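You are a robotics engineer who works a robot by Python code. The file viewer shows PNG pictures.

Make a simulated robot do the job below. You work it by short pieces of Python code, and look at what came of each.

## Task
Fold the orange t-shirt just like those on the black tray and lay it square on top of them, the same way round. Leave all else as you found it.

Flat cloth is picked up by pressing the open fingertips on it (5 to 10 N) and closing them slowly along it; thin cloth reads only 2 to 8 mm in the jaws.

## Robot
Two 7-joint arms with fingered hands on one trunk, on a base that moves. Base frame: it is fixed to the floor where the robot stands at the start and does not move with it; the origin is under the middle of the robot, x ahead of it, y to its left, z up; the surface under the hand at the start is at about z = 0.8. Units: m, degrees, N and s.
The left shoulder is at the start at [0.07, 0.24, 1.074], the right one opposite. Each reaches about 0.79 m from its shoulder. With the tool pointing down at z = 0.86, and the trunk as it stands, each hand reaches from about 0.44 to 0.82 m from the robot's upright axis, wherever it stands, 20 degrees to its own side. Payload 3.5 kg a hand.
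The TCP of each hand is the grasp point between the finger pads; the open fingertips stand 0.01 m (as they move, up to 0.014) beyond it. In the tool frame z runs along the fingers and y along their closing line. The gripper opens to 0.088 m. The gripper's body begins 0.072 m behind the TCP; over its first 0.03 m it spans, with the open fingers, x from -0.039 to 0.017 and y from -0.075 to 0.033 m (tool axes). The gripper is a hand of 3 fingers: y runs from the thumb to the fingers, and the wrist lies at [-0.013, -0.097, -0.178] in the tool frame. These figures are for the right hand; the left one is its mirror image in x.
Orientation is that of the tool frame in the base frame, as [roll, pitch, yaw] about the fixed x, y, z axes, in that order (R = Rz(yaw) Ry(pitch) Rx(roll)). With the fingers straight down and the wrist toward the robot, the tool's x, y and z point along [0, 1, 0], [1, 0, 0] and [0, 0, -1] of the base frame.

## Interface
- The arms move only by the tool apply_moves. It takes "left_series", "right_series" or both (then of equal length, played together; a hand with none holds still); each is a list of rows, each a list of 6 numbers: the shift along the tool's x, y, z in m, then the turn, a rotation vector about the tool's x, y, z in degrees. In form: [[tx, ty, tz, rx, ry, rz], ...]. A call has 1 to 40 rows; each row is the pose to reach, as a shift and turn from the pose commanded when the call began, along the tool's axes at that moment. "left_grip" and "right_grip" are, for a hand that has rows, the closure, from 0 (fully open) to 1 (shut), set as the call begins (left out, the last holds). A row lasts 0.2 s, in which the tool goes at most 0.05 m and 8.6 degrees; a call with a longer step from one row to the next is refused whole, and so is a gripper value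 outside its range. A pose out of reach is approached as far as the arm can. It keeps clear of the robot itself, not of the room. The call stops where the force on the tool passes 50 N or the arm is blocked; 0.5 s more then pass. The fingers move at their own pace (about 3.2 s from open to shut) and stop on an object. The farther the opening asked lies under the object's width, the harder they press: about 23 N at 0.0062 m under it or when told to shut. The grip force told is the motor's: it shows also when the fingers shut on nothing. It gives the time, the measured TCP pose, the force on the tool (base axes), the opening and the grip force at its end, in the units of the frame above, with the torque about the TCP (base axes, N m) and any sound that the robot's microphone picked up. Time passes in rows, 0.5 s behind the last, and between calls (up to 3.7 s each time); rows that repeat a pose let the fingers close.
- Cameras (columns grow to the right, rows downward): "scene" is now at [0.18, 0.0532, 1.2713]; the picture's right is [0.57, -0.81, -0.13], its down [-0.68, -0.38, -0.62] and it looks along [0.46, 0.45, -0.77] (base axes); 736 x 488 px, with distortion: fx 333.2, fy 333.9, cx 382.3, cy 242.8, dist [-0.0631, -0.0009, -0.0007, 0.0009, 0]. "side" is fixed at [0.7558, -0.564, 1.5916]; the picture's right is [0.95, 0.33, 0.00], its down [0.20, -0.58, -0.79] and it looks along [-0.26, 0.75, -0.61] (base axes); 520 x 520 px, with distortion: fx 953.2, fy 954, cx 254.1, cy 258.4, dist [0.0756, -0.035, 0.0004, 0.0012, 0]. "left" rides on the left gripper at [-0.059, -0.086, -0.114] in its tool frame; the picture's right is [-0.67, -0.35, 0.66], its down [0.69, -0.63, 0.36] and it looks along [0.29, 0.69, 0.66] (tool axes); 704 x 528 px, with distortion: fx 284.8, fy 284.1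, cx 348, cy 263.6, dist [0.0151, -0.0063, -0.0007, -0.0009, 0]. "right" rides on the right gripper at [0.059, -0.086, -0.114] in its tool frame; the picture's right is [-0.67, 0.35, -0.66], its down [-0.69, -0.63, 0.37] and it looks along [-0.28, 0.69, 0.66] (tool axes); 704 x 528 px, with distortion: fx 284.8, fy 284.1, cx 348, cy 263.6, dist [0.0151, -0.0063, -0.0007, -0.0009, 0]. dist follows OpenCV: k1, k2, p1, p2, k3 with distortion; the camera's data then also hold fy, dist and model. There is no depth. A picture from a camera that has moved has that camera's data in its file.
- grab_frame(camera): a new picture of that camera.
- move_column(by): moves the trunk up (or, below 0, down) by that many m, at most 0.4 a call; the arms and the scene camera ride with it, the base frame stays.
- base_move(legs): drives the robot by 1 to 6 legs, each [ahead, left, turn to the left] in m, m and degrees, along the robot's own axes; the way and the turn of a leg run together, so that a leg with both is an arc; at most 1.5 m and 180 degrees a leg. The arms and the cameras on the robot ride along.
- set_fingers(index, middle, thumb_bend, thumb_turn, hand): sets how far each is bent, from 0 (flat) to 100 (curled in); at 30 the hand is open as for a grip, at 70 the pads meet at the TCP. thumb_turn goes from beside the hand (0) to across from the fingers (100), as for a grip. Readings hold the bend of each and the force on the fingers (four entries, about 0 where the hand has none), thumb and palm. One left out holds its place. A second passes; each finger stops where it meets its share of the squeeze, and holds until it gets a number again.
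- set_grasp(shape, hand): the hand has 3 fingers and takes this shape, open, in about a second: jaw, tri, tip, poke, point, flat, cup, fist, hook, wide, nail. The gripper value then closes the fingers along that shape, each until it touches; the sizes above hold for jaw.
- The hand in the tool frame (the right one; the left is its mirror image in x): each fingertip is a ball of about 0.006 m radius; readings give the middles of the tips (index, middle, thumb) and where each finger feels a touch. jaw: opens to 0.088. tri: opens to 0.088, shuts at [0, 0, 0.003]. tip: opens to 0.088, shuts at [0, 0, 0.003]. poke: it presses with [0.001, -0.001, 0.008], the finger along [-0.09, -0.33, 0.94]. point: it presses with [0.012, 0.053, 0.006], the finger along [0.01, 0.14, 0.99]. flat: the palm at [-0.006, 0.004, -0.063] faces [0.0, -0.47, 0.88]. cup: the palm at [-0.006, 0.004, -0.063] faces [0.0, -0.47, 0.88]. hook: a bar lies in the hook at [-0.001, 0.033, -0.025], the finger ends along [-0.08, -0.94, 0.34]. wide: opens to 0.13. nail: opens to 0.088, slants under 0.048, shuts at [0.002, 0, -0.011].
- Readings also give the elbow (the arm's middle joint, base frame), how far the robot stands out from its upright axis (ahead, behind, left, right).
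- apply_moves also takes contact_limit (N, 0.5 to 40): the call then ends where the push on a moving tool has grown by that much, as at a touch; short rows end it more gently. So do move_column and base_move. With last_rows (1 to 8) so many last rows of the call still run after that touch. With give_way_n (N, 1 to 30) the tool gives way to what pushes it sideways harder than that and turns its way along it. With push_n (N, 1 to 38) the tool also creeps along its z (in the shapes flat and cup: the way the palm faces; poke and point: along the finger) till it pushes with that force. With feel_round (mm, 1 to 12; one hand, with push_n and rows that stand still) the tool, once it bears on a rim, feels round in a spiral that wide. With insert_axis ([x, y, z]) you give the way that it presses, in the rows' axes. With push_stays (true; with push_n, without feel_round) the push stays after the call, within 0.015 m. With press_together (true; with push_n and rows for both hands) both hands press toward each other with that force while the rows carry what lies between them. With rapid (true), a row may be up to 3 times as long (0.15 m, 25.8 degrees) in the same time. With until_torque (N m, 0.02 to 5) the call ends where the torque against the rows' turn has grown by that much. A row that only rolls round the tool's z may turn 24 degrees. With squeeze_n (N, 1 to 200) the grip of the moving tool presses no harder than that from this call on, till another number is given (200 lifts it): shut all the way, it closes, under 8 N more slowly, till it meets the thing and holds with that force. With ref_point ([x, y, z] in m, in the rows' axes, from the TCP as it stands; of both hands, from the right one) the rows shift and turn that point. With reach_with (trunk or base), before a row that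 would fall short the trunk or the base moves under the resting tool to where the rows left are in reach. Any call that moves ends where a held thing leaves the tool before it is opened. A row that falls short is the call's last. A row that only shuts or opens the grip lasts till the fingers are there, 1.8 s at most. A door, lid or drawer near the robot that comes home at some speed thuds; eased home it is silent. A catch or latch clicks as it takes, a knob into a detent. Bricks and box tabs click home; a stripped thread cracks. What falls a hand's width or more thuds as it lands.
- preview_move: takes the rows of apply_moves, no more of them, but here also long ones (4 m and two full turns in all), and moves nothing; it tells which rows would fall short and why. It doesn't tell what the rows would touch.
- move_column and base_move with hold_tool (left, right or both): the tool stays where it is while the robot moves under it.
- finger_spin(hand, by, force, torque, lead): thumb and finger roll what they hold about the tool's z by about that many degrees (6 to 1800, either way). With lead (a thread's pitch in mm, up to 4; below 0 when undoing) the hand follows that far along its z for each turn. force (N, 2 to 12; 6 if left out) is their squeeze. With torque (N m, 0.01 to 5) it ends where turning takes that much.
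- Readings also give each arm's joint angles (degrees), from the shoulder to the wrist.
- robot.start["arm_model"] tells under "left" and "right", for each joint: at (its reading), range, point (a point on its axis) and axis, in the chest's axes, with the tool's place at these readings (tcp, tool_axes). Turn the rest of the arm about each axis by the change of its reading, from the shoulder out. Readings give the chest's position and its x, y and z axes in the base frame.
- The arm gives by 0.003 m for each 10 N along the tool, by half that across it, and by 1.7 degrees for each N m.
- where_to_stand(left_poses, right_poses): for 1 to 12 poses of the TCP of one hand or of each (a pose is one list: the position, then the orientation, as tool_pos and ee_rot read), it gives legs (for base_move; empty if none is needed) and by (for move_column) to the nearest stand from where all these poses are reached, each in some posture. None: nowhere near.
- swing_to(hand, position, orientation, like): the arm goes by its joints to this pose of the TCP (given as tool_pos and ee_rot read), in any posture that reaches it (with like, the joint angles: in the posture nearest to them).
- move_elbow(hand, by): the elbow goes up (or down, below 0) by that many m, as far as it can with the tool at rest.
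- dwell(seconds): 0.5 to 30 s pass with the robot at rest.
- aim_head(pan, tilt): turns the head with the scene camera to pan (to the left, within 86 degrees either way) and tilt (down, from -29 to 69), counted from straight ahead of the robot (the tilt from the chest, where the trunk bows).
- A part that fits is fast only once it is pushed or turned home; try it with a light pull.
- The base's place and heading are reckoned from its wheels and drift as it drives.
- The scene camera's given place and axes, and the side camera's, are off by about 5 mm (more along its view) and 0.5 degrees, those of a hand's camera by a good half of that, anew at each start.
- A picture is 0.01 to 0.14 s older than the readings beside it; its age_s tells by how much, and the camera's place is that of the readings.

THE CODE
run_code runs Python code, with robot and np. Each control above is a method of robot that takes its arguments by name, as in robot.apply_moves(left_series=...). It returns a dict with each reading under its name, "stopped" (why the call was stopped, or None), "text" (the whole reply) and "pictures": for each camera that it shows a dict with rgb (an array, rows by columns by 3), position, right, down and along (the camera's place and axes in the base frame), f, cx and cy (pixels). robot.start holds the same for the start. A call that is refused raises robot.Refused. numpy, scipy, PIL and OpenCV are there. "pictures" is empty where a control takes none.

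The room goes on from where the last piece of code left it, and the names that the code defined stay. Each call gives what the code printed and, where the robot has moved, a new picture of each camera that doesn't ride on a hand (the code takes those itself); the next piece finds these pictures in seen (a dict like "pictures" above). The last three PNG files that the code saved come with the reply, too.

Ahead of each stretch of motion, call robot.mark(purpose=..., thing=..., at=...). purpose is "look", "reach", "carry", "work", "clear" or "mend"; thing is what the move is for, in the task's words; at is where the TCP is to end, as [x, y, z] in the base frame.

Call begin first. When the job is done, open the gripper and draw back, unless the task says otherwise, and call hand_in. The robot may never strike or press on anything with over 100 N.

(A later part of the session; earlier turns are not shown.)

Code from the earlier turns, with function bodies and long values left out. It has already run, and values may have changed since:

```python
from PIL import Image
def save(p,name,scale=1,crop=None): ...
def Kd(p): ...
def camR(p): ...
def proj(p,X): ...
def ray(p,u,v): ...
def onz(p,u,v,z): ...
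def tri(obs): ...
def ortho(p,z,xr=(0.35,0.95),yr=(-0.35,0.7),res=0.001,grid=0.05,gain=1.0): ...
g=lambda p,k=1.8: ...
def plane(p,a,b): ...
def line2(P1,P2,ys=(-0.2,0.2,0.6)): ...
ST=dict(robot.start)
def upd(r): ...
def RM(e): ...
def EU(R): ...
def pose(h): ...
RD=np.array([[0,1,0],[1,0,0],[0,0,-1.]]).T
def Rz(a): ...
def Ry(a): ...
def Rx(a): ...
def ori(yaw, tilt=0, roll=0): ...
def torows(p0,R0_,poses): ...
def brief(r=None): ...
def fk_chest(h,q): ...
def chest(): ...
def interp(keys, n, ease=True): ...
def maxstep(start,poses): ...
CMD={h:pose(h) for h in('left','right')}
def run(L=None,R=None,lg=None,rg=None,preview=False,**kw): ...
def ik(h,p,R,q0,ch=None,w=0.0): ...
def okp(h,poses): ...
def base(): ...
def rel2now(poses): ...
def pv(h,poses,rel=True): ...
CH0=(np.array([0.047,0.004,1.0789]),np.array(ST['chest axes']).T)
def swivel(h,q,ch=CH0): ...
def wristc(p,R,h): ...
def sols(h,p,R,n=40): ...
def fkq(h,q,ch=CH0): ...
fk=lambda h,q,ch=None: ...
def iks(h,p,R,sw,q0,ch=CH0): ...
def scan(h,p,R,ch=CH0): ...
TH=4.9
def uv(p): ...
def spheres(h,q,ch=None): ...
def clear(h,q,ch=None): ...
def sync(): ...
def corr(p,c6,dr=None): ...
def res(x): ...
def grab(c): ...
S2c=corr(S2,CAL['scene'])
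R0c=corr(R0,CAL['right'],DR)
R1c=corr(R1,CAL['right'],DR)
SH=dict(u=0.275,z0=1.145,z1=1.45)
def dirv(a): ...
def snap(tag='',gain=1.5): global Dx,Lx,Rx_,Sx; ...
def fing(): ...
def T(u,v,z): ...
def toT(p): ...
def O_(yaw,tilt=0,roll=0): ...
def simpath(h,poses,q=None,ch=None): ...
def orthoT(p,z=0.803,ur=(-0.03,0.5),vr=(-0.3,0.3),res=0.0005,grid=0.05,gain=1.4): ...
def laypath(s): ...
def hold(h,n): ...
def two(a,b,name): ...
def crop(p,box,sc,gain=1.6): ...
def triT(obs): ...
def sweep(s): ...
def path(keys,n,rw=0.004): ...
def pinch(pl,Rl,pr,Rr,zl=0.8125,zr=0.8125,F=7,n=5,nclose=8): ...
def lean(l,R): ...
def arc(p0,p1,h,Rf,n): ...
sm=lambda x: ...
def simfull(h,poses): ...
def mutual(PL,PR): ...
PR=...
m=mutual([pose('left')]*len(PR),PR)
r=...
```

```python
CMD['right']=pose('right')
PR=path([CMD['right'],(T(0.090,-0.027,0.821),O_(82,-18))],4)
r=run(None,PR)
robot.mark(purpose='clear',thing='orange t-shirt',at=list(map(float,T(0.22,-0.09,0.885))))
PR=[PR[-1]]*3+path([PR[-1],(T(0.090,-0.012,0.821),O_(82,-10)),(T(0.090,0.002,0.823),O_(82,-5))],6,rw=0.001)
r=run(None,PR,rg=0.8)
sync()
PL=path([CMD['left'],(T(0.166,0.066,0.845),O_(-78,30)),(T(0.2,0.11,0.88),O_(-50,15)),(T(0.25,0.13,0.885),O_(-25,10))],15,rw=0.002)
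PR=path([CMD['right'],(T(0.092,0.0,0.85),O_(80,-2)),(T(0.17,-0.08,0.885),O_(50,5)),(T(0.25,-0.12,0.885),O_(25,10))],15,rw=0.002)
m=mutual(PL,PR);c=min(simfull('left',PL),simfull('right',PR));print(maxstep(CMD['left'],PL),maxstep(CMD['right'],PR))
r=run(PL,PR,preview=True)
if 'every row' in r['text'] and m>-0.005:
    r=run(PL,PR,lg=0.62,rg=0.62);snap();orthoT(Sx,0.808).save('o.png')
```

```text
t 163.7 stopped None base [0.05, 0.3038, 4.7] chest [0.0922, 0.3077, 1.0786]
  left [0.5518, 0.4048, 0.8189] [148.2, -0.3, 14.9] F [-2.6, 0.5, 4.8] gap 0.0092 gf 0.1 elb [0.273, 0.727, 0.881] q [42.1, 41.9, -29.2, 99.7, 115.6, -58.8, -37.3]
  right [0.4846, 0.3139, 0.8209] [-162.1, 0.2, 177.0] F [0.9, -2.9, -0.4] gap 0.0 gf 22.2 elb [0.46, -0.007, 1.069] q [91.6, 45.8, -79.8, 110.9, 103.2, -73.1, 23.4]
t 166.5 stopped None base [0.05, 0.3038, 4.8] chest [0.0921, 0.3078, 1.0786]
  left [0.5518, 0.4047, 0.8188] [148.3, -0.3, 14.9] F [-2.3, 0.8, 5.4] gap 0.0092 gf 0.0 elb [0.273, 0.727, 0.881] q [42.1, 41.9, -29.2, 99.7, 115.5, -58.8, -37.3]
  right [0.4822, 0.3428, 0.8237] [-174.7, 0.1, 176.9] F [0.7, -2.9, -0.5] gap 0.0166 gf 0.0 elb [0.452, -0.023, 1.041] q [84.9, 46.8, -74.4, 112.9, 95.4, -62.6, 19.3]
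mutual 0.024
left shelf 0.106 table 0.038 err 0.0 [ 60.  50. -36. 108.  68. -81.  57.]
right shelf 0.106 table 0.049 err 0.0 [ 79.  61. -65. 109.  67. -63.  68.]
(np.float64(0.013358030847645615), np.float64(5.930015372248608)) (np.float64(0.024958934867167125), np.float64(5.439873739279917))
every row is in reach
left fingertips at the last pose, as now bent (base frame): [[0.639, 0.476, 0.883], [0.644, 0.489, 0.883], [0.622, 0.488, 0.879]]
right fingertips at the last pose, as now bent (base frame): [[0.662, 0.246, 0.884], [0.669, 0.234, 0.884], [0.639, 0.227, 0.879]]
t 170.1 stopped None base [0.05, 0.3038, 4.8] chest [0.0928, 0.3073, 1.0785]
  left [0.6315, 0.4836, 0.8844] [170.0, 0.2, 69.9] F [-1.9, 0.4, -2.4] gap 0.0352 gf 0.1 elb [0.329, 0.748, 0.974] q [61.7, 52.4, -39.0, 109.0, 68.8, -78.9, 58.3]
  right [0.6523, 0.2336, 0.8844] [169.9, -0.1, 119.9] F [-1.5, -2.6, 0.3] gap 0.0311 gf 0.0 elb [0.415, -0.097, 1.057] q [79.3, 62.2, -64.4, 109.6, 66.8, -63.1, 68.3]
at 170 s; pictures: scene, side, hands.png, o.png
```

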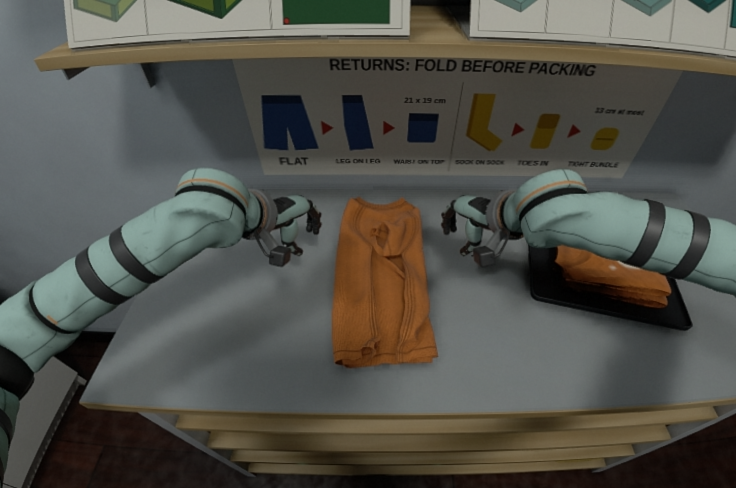

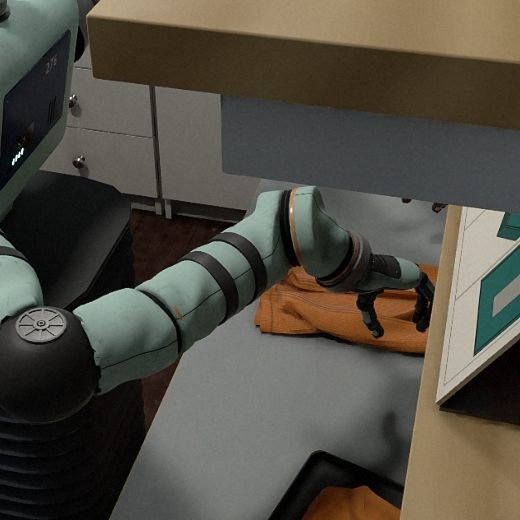

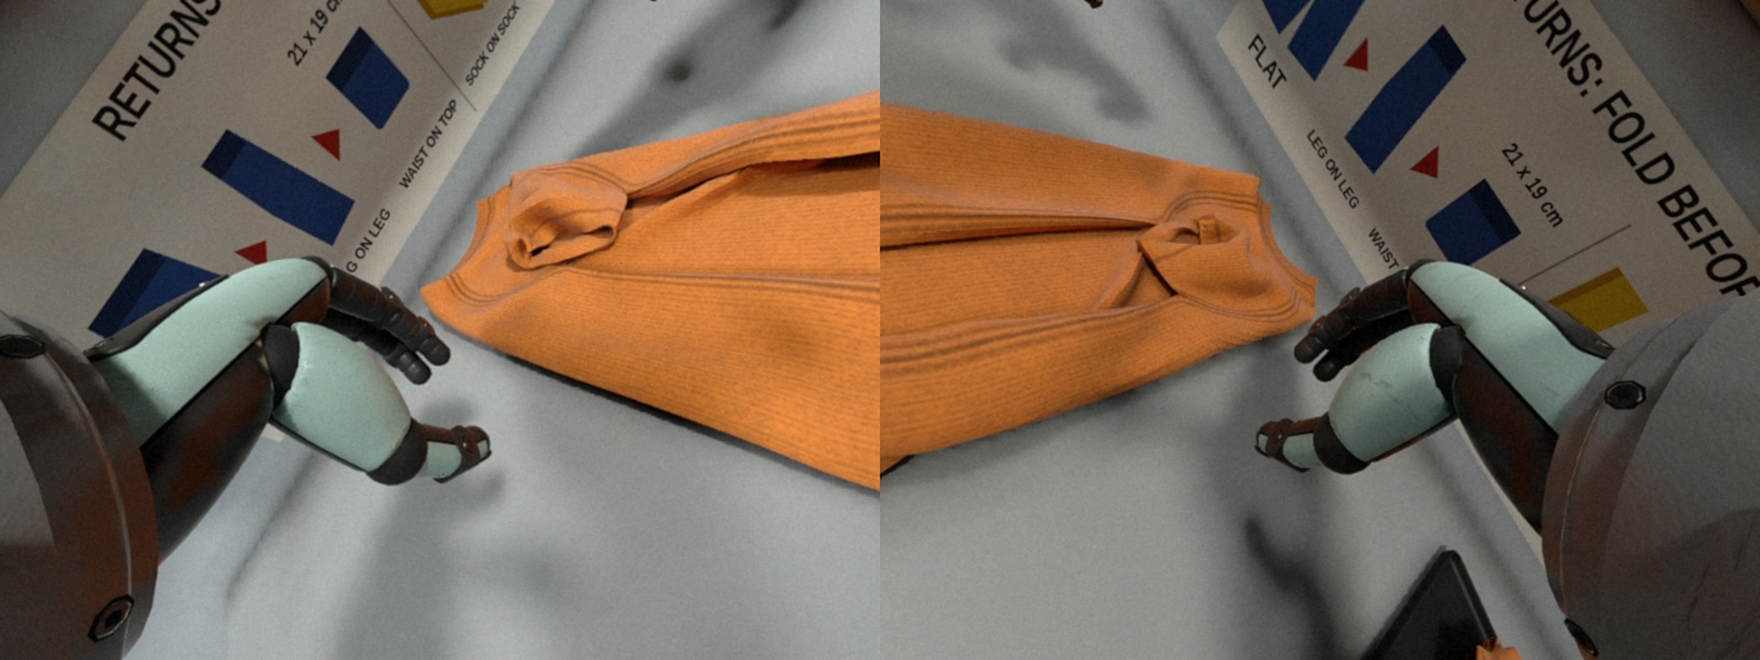

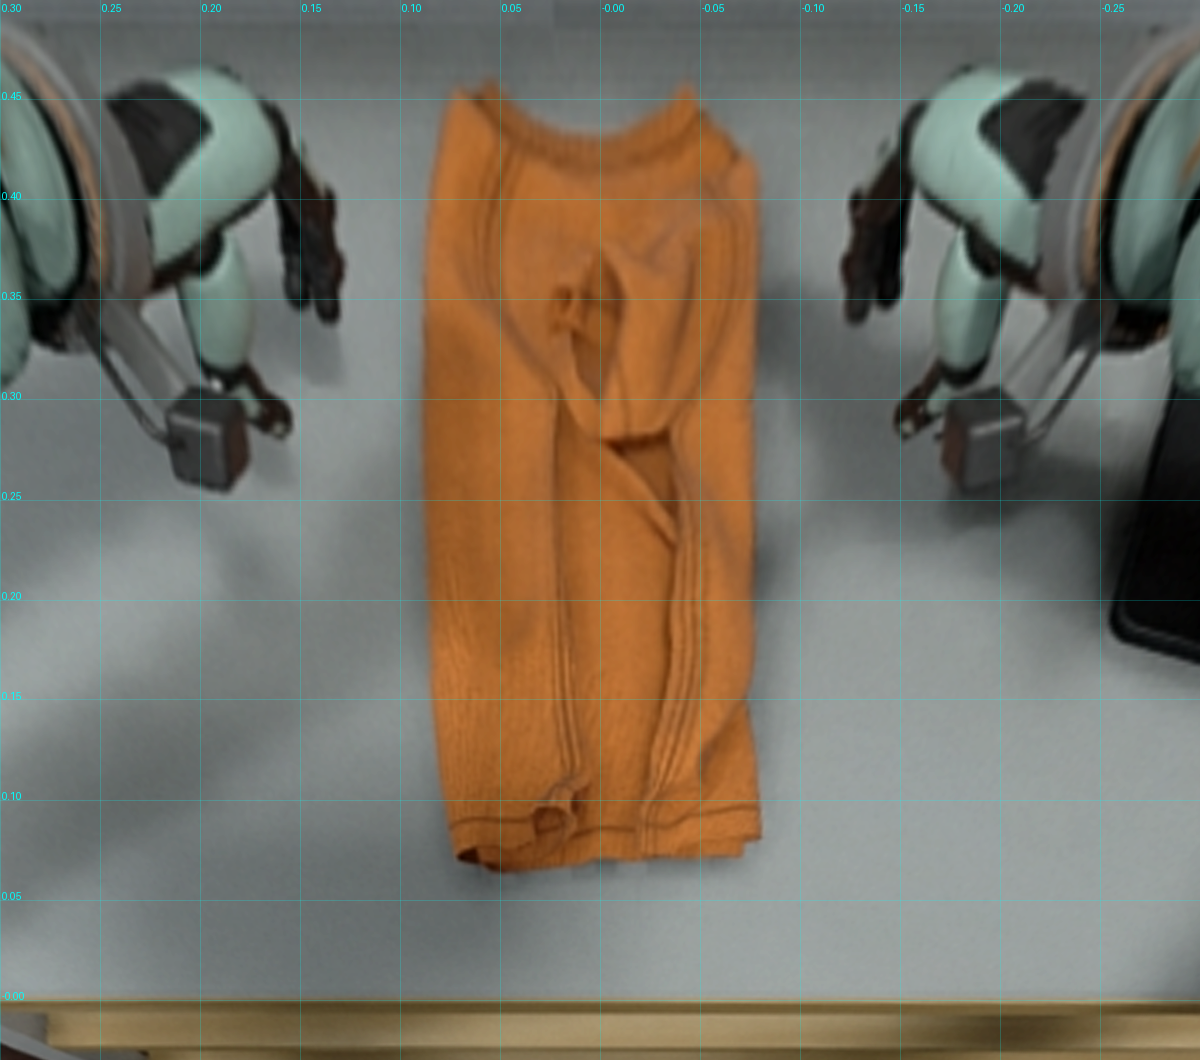

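```python
import inspect
snap()
brief()
```

```text
t 170.1 stopped None base [0.05, 0.3038, 4.8] chest [0.0928, 0.3073, 1.0785]
  left [0.6315, 0.4836, 0.8844] [170.0, 0.2, 69.9] F [-1.9, 0.4, -2.4] gap 0.0352 gf 0.1 elb [0.329, 0.748, 0.974] q [61.7, 52.4, -39.0, 109.0, 68.8, -78.9, 58.3]
  right [0.6523, 0.2336, 0.8844] [169.9, -0.1, 119.9] F [-1.5, -2.6, 0.3] gap 0.0311 gf 0.0 elb [0.415, -0.097, 1.057] q [79.3, 62.2, -64.4, 109.6, 66.8, -63.1, 68.3]
at 170 s; pictures: hands.png
```

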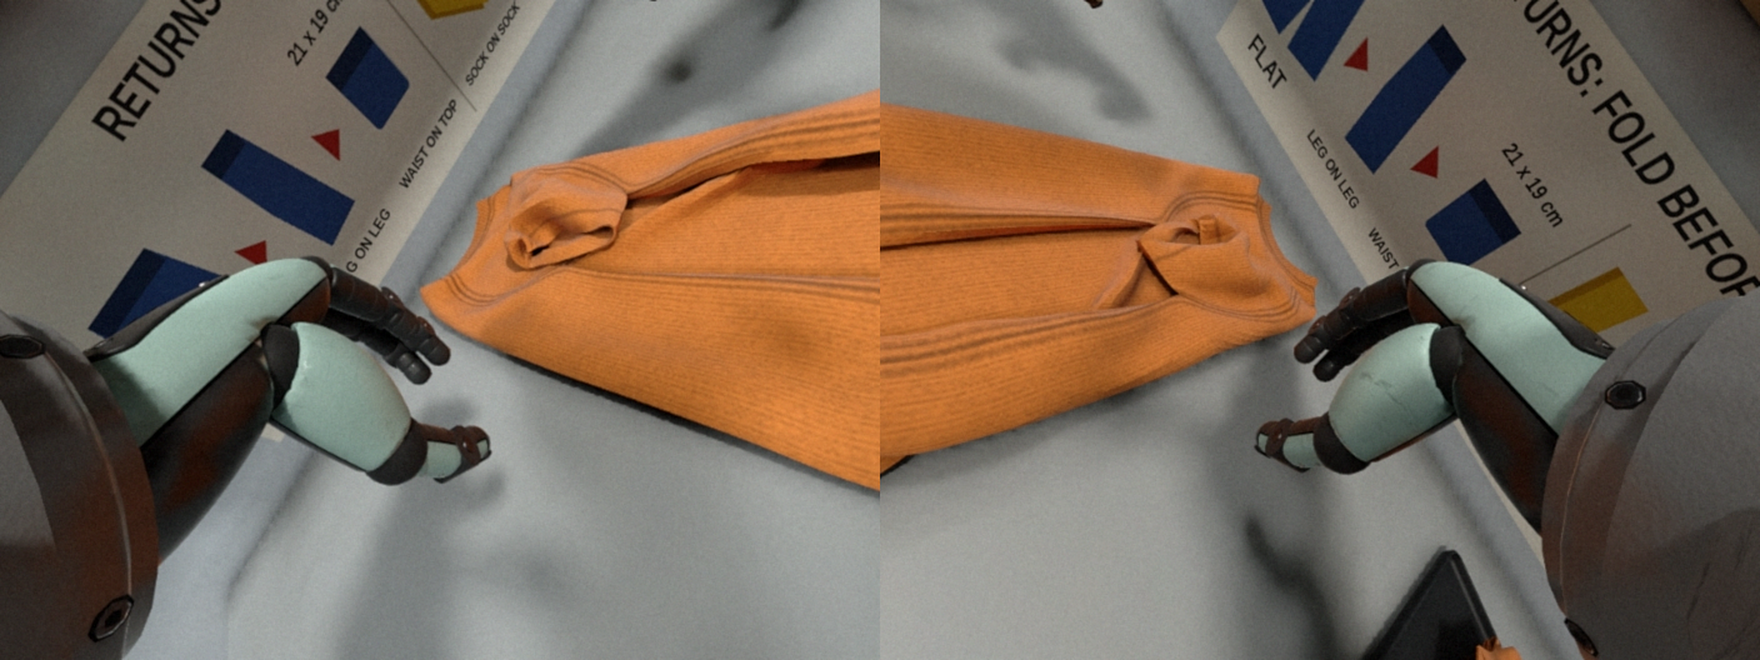

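```python
Image.fromarray(g(Sx,1.3).astype(np.uint8)).resize((1472,976),Image.LANCZOS).save('sc.png')
Image.fromarray(g(Dx,1.3).astype(np.uint8)).resize((1040,1040),Image.LANCZOS).save('sd.png')
a=orthoT(Sx,0.805,(0,0.5),(-0.15,0.15),0.0005); b=orthoT(Lx,0.805,(0,0.5),(-0.15,0.15),0.0005); c=orthoT(Rx_,0.805,(0,0.5),(-0.15,0.15),0.0005)
im=Image.new('RGB',(a.width*3,a.height)); im.paste(a,(0,0)); im.paste(b,(a.width,0)); im.paste(c,(2*a.width,0)); im.save('o.png')
```

```text
at 170 s; pictures: sc.png, sd.png, o.png
```

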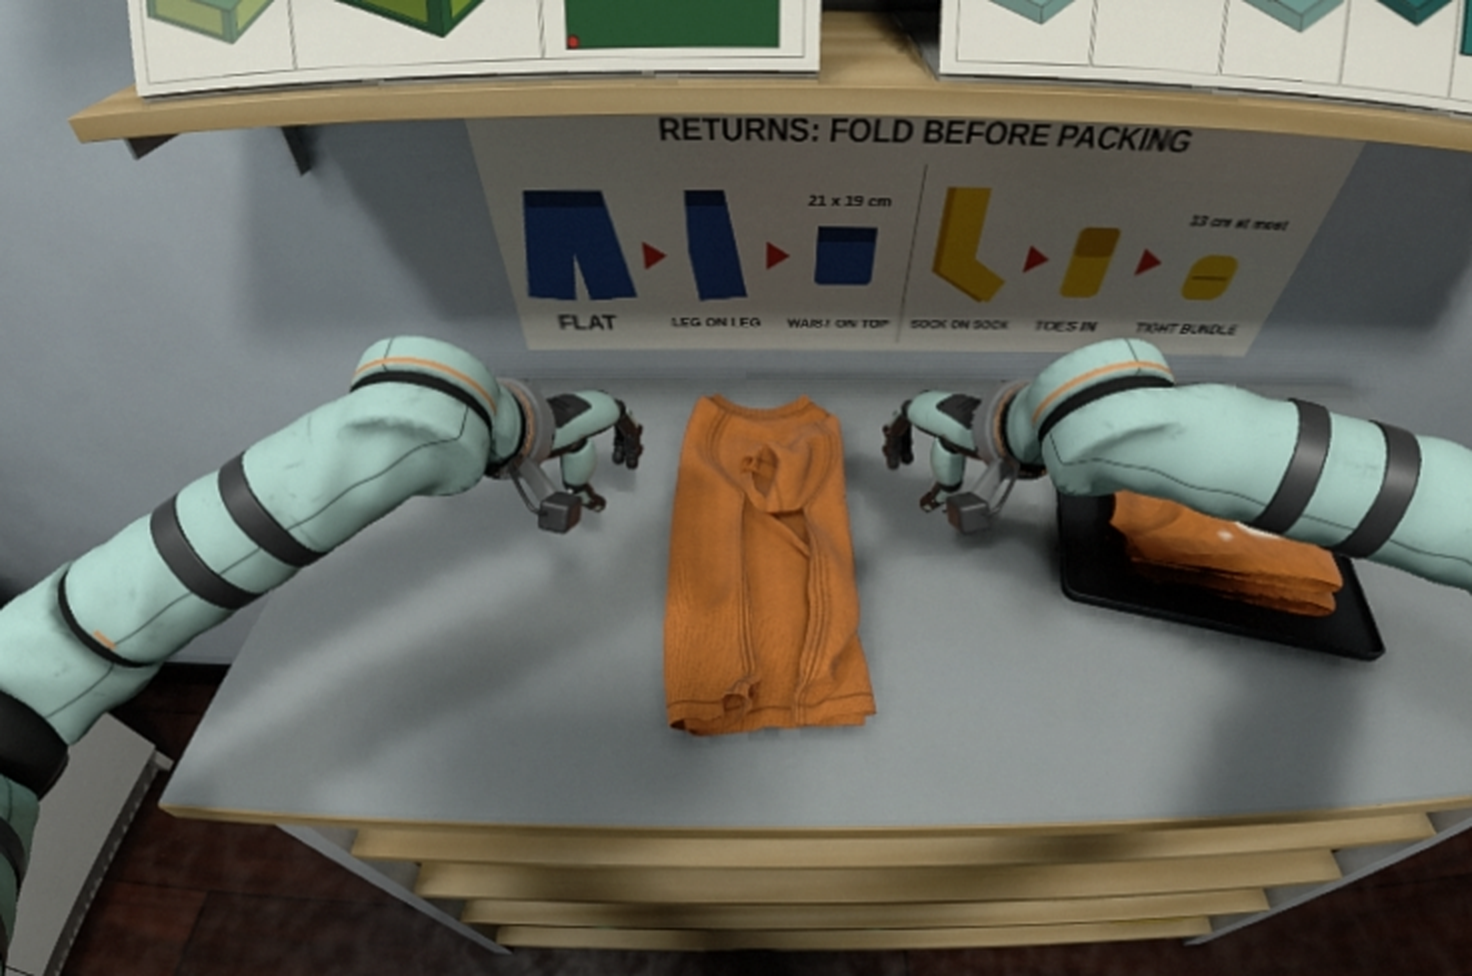

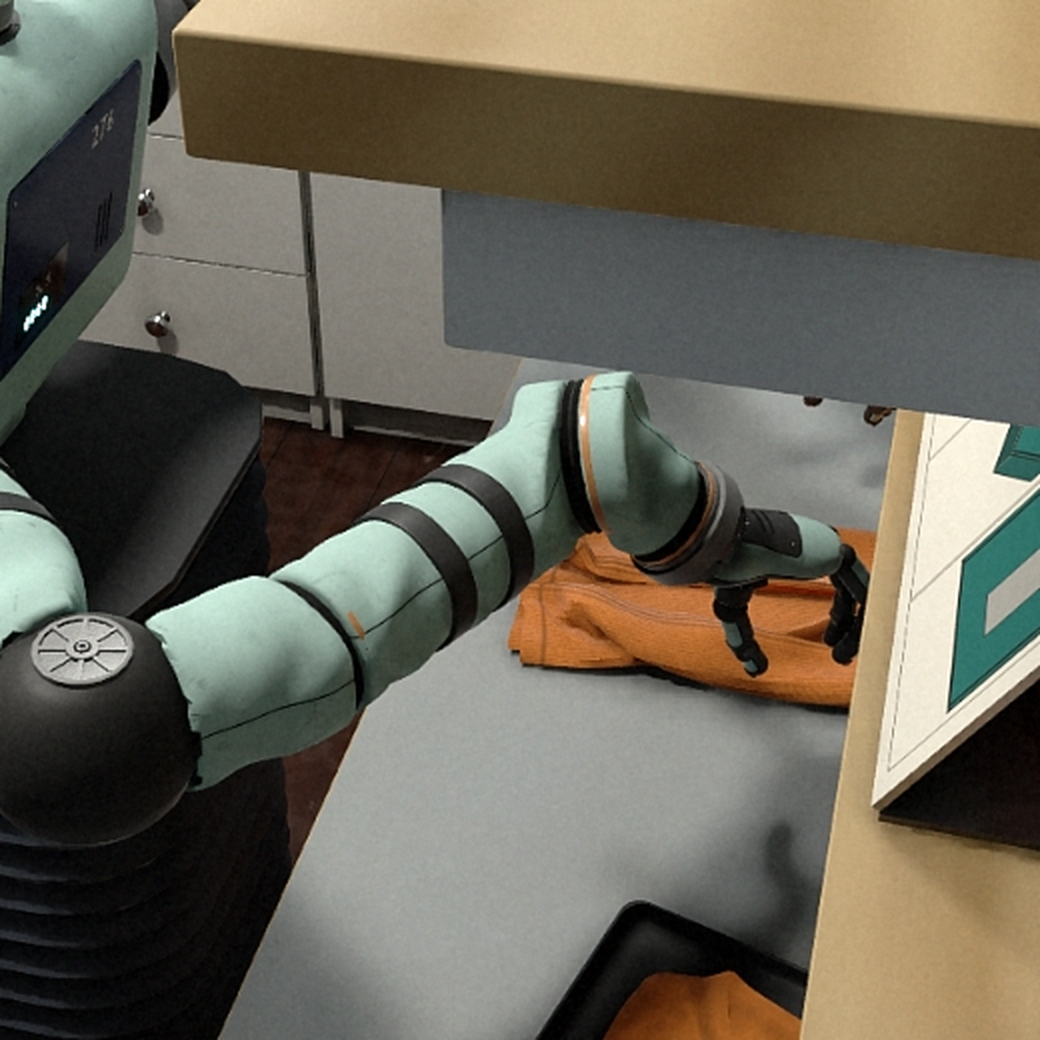

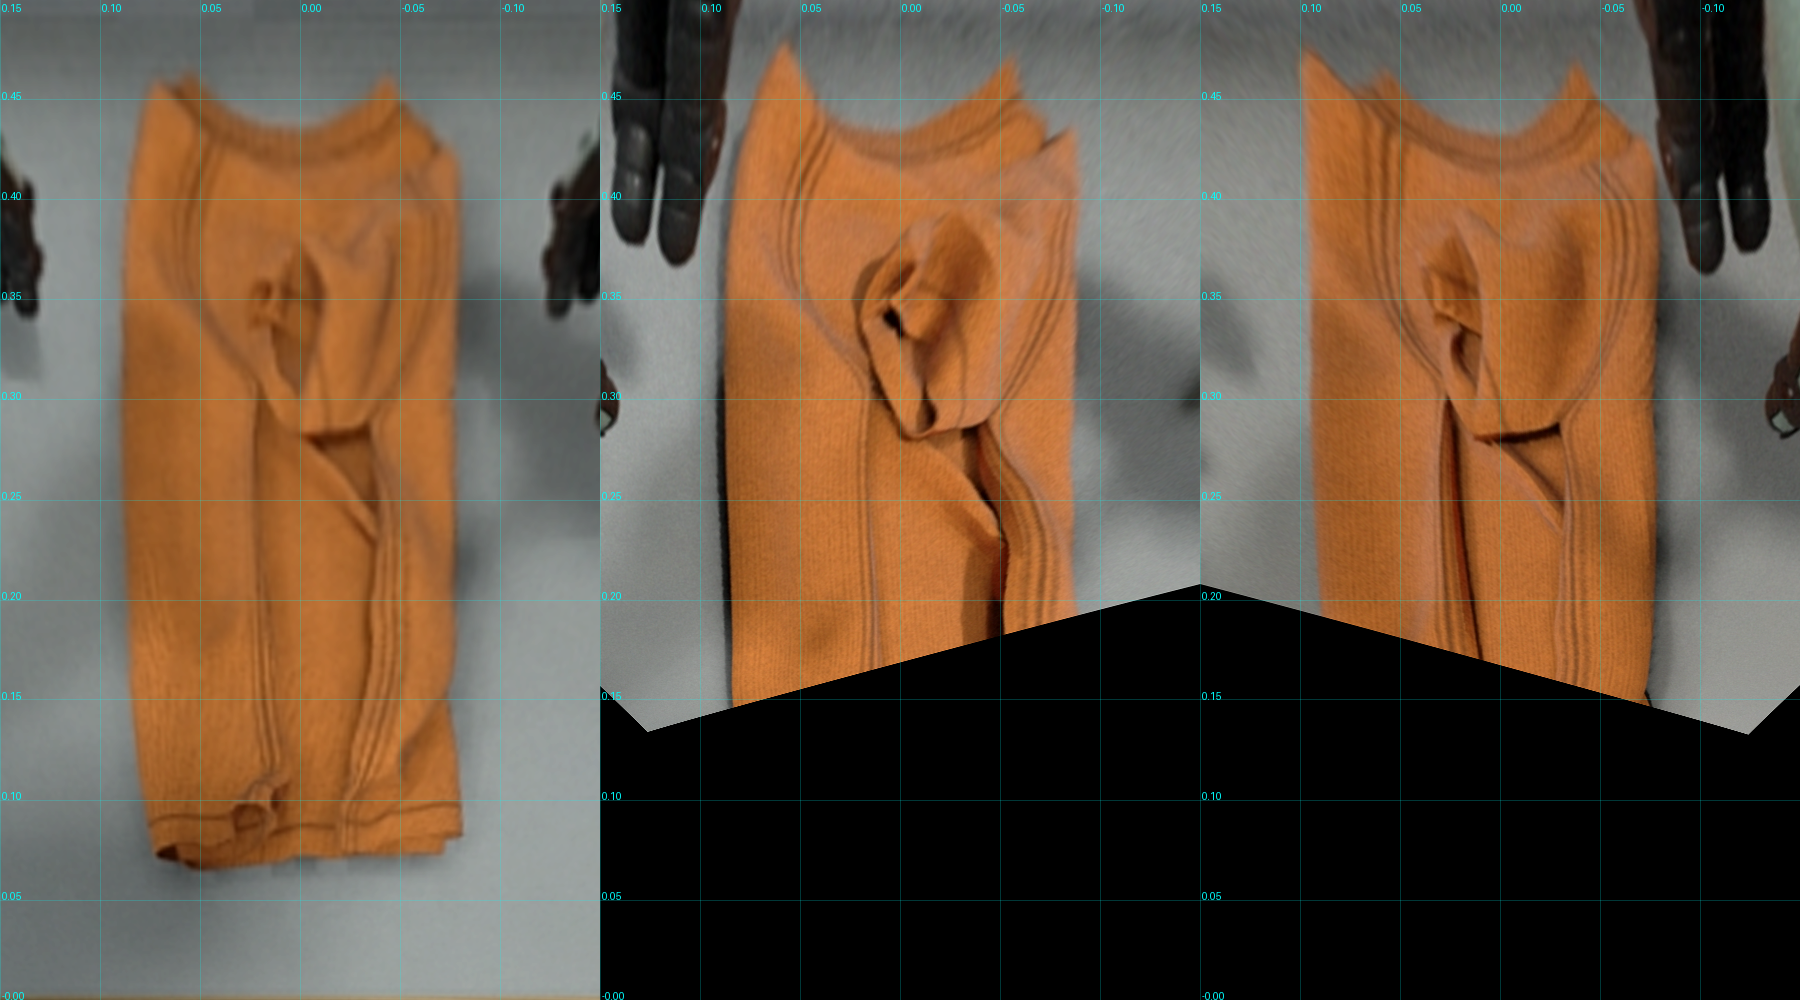

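```python
Image.fromarray(g(R1c,1.5).astype(np.uint8)).resize((1408,1056),Image.LANCZOS).save('r1.png')
Image.fromarray(g(S2c,1.5).astype(np.uint8)).resize((1472,976),Image.LANCZOS).save('s2.png')
a=orthoT(R1c,0.836,(0.08,0.46),(-0.62,-0.22),0.0005,gain=1.6); b=orthoT(R0c,0.836,(0.08,0.46),(-0.62,-0.22),0.0005,gain=1.6)
two(a,b,'o.png')
print(ST['stands out'])
```

```text
[0.64, 0.25, 0.49, 0.49]
at 170 s; pictures: r1.png, s2.png, o.png
```

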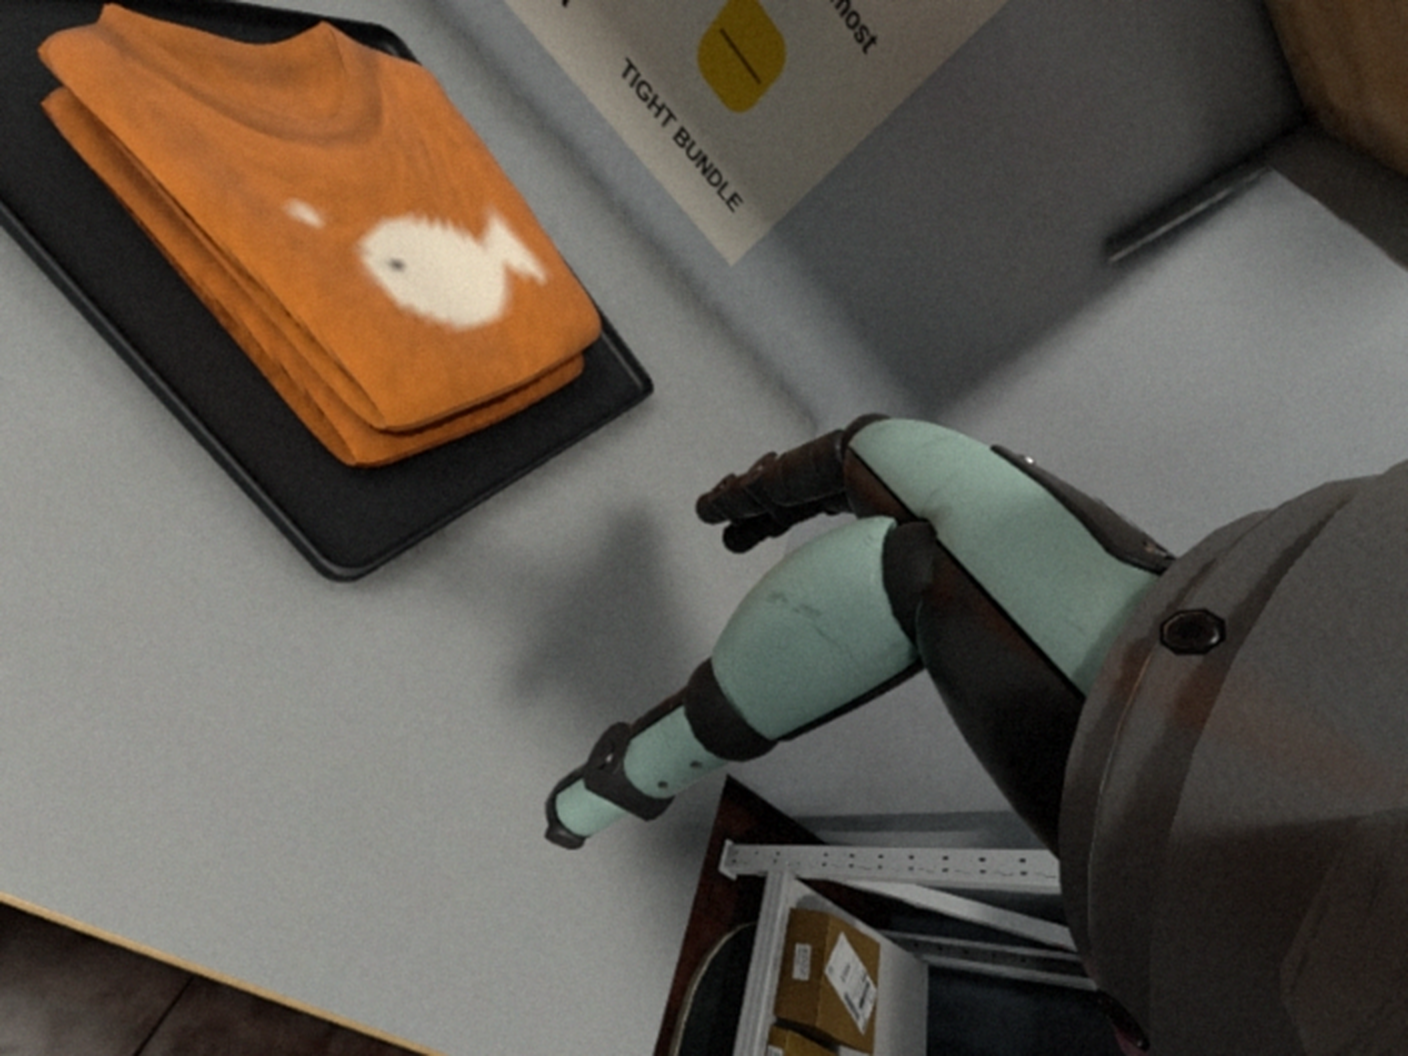

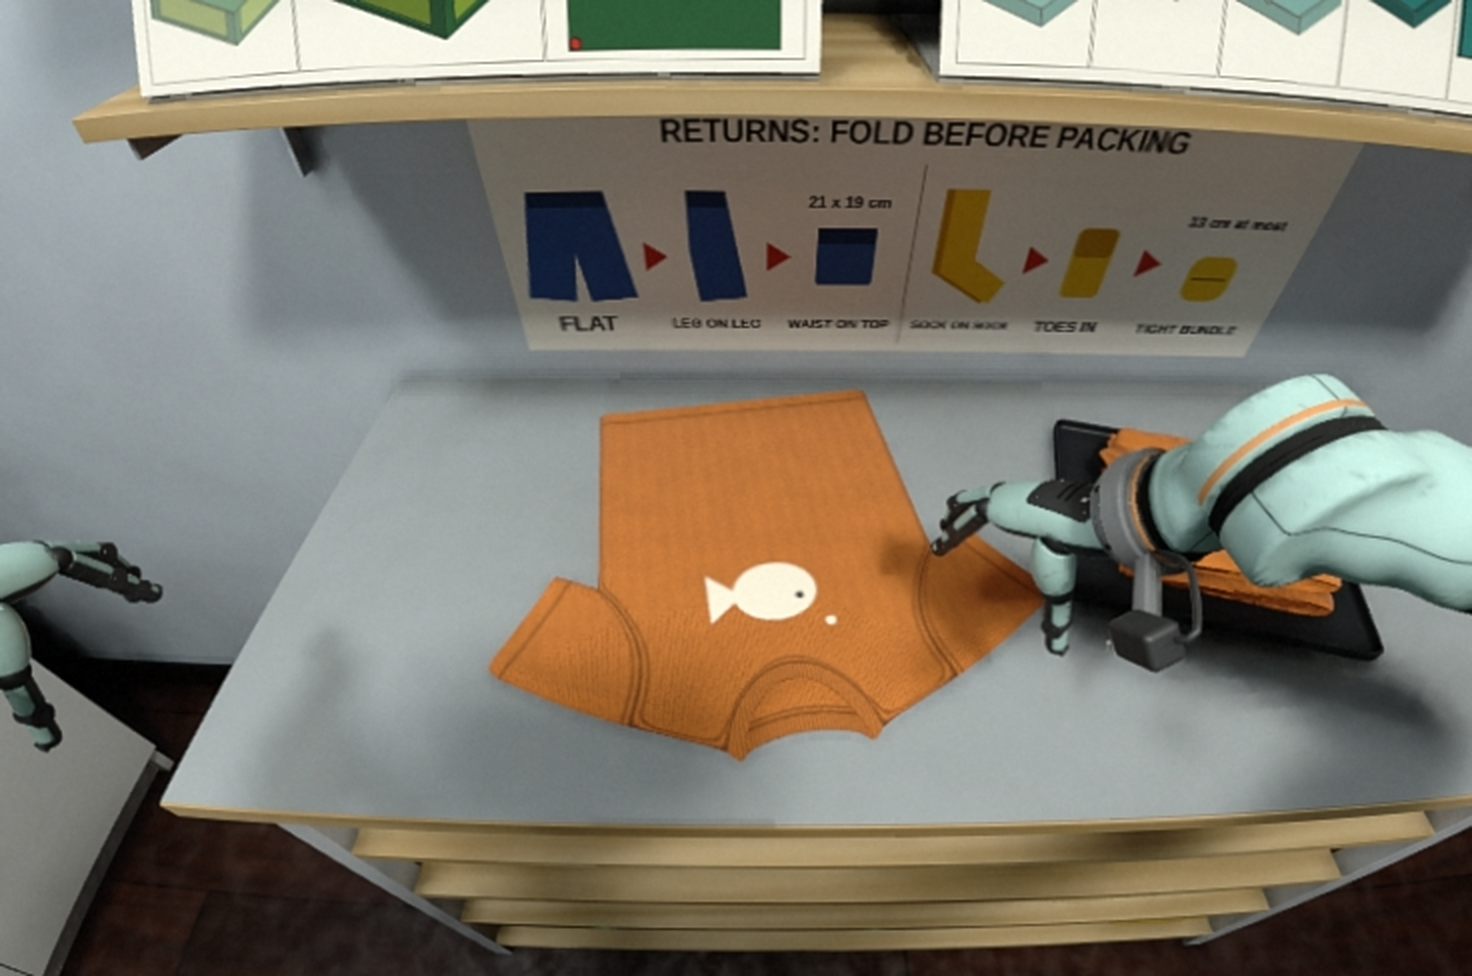

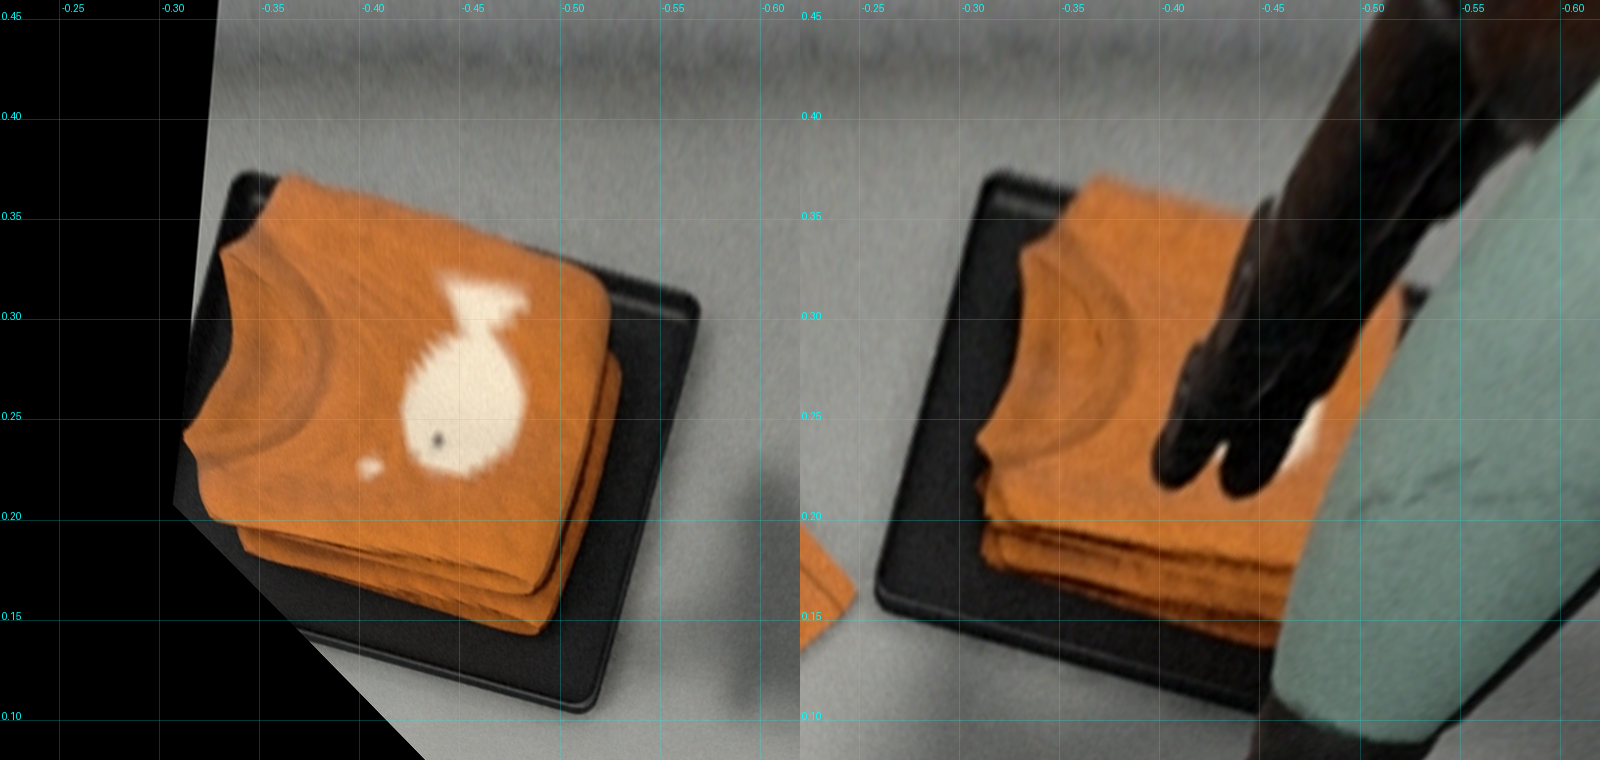

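```python
def chestT(u,v,hd):
    b=T(u,v,0); Rb=Rz(hd+TH); return (b+Rb@np.array([0.043,0,1.0785]),Rb@CH0[1])
AX=77.;Cc=np.array([0.288,-0.3215]);aa=np.array([np.cos(np.radians(AX)),np.sin(np.radians(AX))]);bb=np.array([aa[1],-aa[0]])
def S_(s,t,z): 
    q=Cc+s*aa+t*bb; return T(q[0],q[1],z)
def H_(hd,ln,dl=0,roll=0): return Rz(hd+TH)@Ry(-ln)@Rz(dl)@Rx(roll)@RD
def chk(h,poses,ch,q0=None,pr=True):
    q=np.array(ST[h+'_joint angles'],float) if q0 is None else q0;E=0;A=0;cs=[];qs=[]
    for p,R in poses:
        q,e,a=ik(h,np.array(p),R,q,ch);E=max(E,e);A=max(A,a);cs.append(clear(h,q,ch));qs.append(q)
    return E,A,np.min(cs,0),np.array(qs)
print(SH)
import itertools,time
t0=time.time()
for hd,v0 in itertools.product([-25,-40,-55],[0,-0.1,-0.2]):
    ch=chestT(-0.34,v0,hd)
    out=[]
    for h,t,l0,l1,roll in [('left',0.062,55,40,0),('left',0.062,55,40,20),('right',-0.062,10,20,30),('right',-0.062,10,20,45)]:
        q0=np.array(ST[h+'_joint angles'],float);p0,R0_,_=fk(h,q0,ch)
        k1=(S_(-0.18,t,1.0),H_(AX-180,l0,0,roll));k2=(S_(-0.03,t,0.855),H_(AX-180,l1,0,roll))
        pre=path([(p0,R0_),k1],4);E,A,c,qs=chk(h,pre,ch)
        E,A,c,qs=chk(h,[k1]+path([k1,k2],2),ch,qs[-1])
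        print(hd,v0,h,roll,'err %.3f %.0f'%(E,A),c,np.round(qs[0]).astype(int),np.round(qs[-1]).astype(int))
print(time.time()-t0)
```

```text
{'u': 0.275, 'z0': 1.145, 'z1': 1.45}
-25 0 left 0 err 0.075 15 [0.048 0.065] [ 99   3 -41  11 162 -43 -86] [ 88  12 -47  11 158 -60 -81]
-25 0 left 20 err 0.053 8 [0.052 0.04 ] [  98   -1  -28   11  150  -32 -104] [ 86  10 -37  11 150 -49 -99]
-25 0 right 30 err 0.000 0 [0.047 0.069] [  77   29  -28   84   63 -155  170] [  69    1  -37   65   24 -142  170]
-25 0 right 45 err 0.000 0 [0.079 0.044] [  70   32  -29   95   45 -137  166] [  61    5  -41   76   10 -129  170]
-25 -0.1 left 0 err 0.030 8 [0.05  0.061] [ 95   6   7  11 119 -67 -74] [ 84  15  17  11 104 -85 -72]
-25 -0.1 left 20 err 0.014 3 [0.056 0.033] [ 95   7 -27  11 152 -51 -95] [ 85  16  -7   4 130 -73 -95]
-25 -0.1 right 30 err 0.000 0 [0.047 0.074] [  73    1  -12   86   32 -162  159] [  70  -17  -27   54    7 -141  170]
-25 -0.1 right 45 err 0.000 0 [0.079 0.043] [  68   12  -25   97   36 -153  169] [  61  -13  -36   66   -5 -130  170]
-25 -0.2 left 0 err 0.003 1 [0.048 0.057] [ 92  15   4  11 130 -86 -66] [  83   25   -1    4  130 -101  -71]
-25 -0.2 left 20 err 0.000 0 [0.057 0.036] [ 70  20 -14  60 117 -49 -62] [ 54  32 -13  63 123 -64 -68]
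-25 -0.2 right 30 err 0.022 10 [0.047 0.077] [  74  -17   -9   81   15 -162  159] [  70  -21  -35   55   12 -140  170]
-25 -0.2 right 45 err 0.015 7 [0.079 0.052] [  68   -7  -24   92   22 -158  170] [  62  -21  -40   62   -7 -130  170]
-40 0 left 0 err 0.032 8 [0.05  0.059] [ 93  14  24  11 102 -62 -76] [ 82  22  43  11  81 -83 -72]
-40 0 left 20 err 0.020 5 [0.056 0.031] [ 93  13  10  11 115 -47 -95] [ 82  24  -2   4 127 -68 -96]
-40 0 right 30 err 0.000 0 [0.047 0.083] [  96   15  -48   59   57 -126  158] [  96  -17  -65   24   43 -111  168]
-40 0 right 45 err 0.000 0 [0.079 0.069] [  84   15  -40   74   36 -119  158] [  77  -11  -51   49   10 -113  170]
-40 -0.1 left 0 err 0.000 0 [0.055 0.057] [ 82  24   1  28 128 -75 -62] [ 60  35  -1  43 129 -86 -56]
-40 -0.1 left 20 err 0.000 0 [0.057 0.029] [ 66  28 -10  62 110 -41 -59] [ 46  39  -7  70 116 -53 -64]
-40 -0.1 right 30 err 0.015 7 [0.047 0.085] [  92    0  -37   63   54 -146  170] [  89  -21  -55   37   35 -123  170]
-40 -0.1 right 45 err 0.010 4 [0.079 0.074] [  84    4  -40   77   38 -136  170] [  75  -21  -49   49    6 -117  170]
-40 -0.2 left 0 err 0.000 0 [0.055 0.049] [ 62  34   1  61 131 -75 -46] [ 46  44   3  58 138 -91 -51]
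-40 -0.2 left 20 err 0.000 0 [0.057 0.023] [ 52  40  -8  82 113 -42 -50] [ 32  47   1  80 126 -59 -64]
-40 -0.2 right 30 err 0.040 18 [0.047 0.087] [  91  -20  -23   58   34 -153  170] [  90  -21  -62   47   45 -123  170]
-40 -0.2 right 45 err 0.036 15 [0.079 0.077] [  81  -15  -33   72   24 -143  170] [  74  -21  -59   59   14 -120  170]
-55 0 left 0 err 0.000 0 [0.055 0.057] [ 83  34   7  18 126 -72 -67] [ 53  42   5  46 127 -78 -56]
-55 0 left 20 err 0.000 0 [0.057 0.034] [ 63  36  -6  59 108 -36 -60] [ 39  46  -2  71 113 -45 -62]
-55 0 right 30 err 0.035 9 [0.059 0.088] [118 -13 -72  11  67 -85 136] [106 -21 -90  32  63 -94 166]
-55 0 right 45 err 0.021 6 [0.079 0.077] [103  -3 -56  42  40 -93 154] [ 95 -21 -76  35  32 -92 170]
-55 -0.1 left 0 err 0.000 0 [0.055 0.045] [ 56  43   5  61 130 -67 -48] [ 35  50  10  63 136 -80 -52]
-55 -0.1 left 20 err 0.000 0 [0.057 0.031] [ 46  50  -5  82 111 -32 -50] [ 22  52   8  84 123 -48 -64]
-55 -0.1 right 30 err 0.049 16 [0.048 0.092] [125 -21 -89  13  91 -95 148] [ 106  -21  -83   45   63 -103  170]
-55 -0.1 right 45 err 0.039 14 [0.079 0.082] [ 102  -10  -54   50   42 -111  166] [  90  -21  -72   50   30 -102  170]
-55 -0.2 left 0 err 0.000 0 [0.055 0.042] [ 39  50  14  77 137 -70 -42] [ 20  54  21  70 145 -88 -51]
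-55 -0.2 left 20 err 0.000 0 [0.036 0.036] [ 42  90 -39  96  41  24  25] [ 23  98 -47  90  32  46  14]
-55 -0.2 right 30 err 0.072 26 [0.057 0.097] [ 132  -21  -90   30  101 -106  167] [ 112  -21  -84   53   72 -100  170]
-55 -0.2 right 45 err 0.066 24 [0.084 0.087] [ 101  -21  -48   52   39 -121  170] [  89  -21  -75   61   33 -104  170]
9.050129652023315
at 170 s; pictures: none, as the robot has not moved
```

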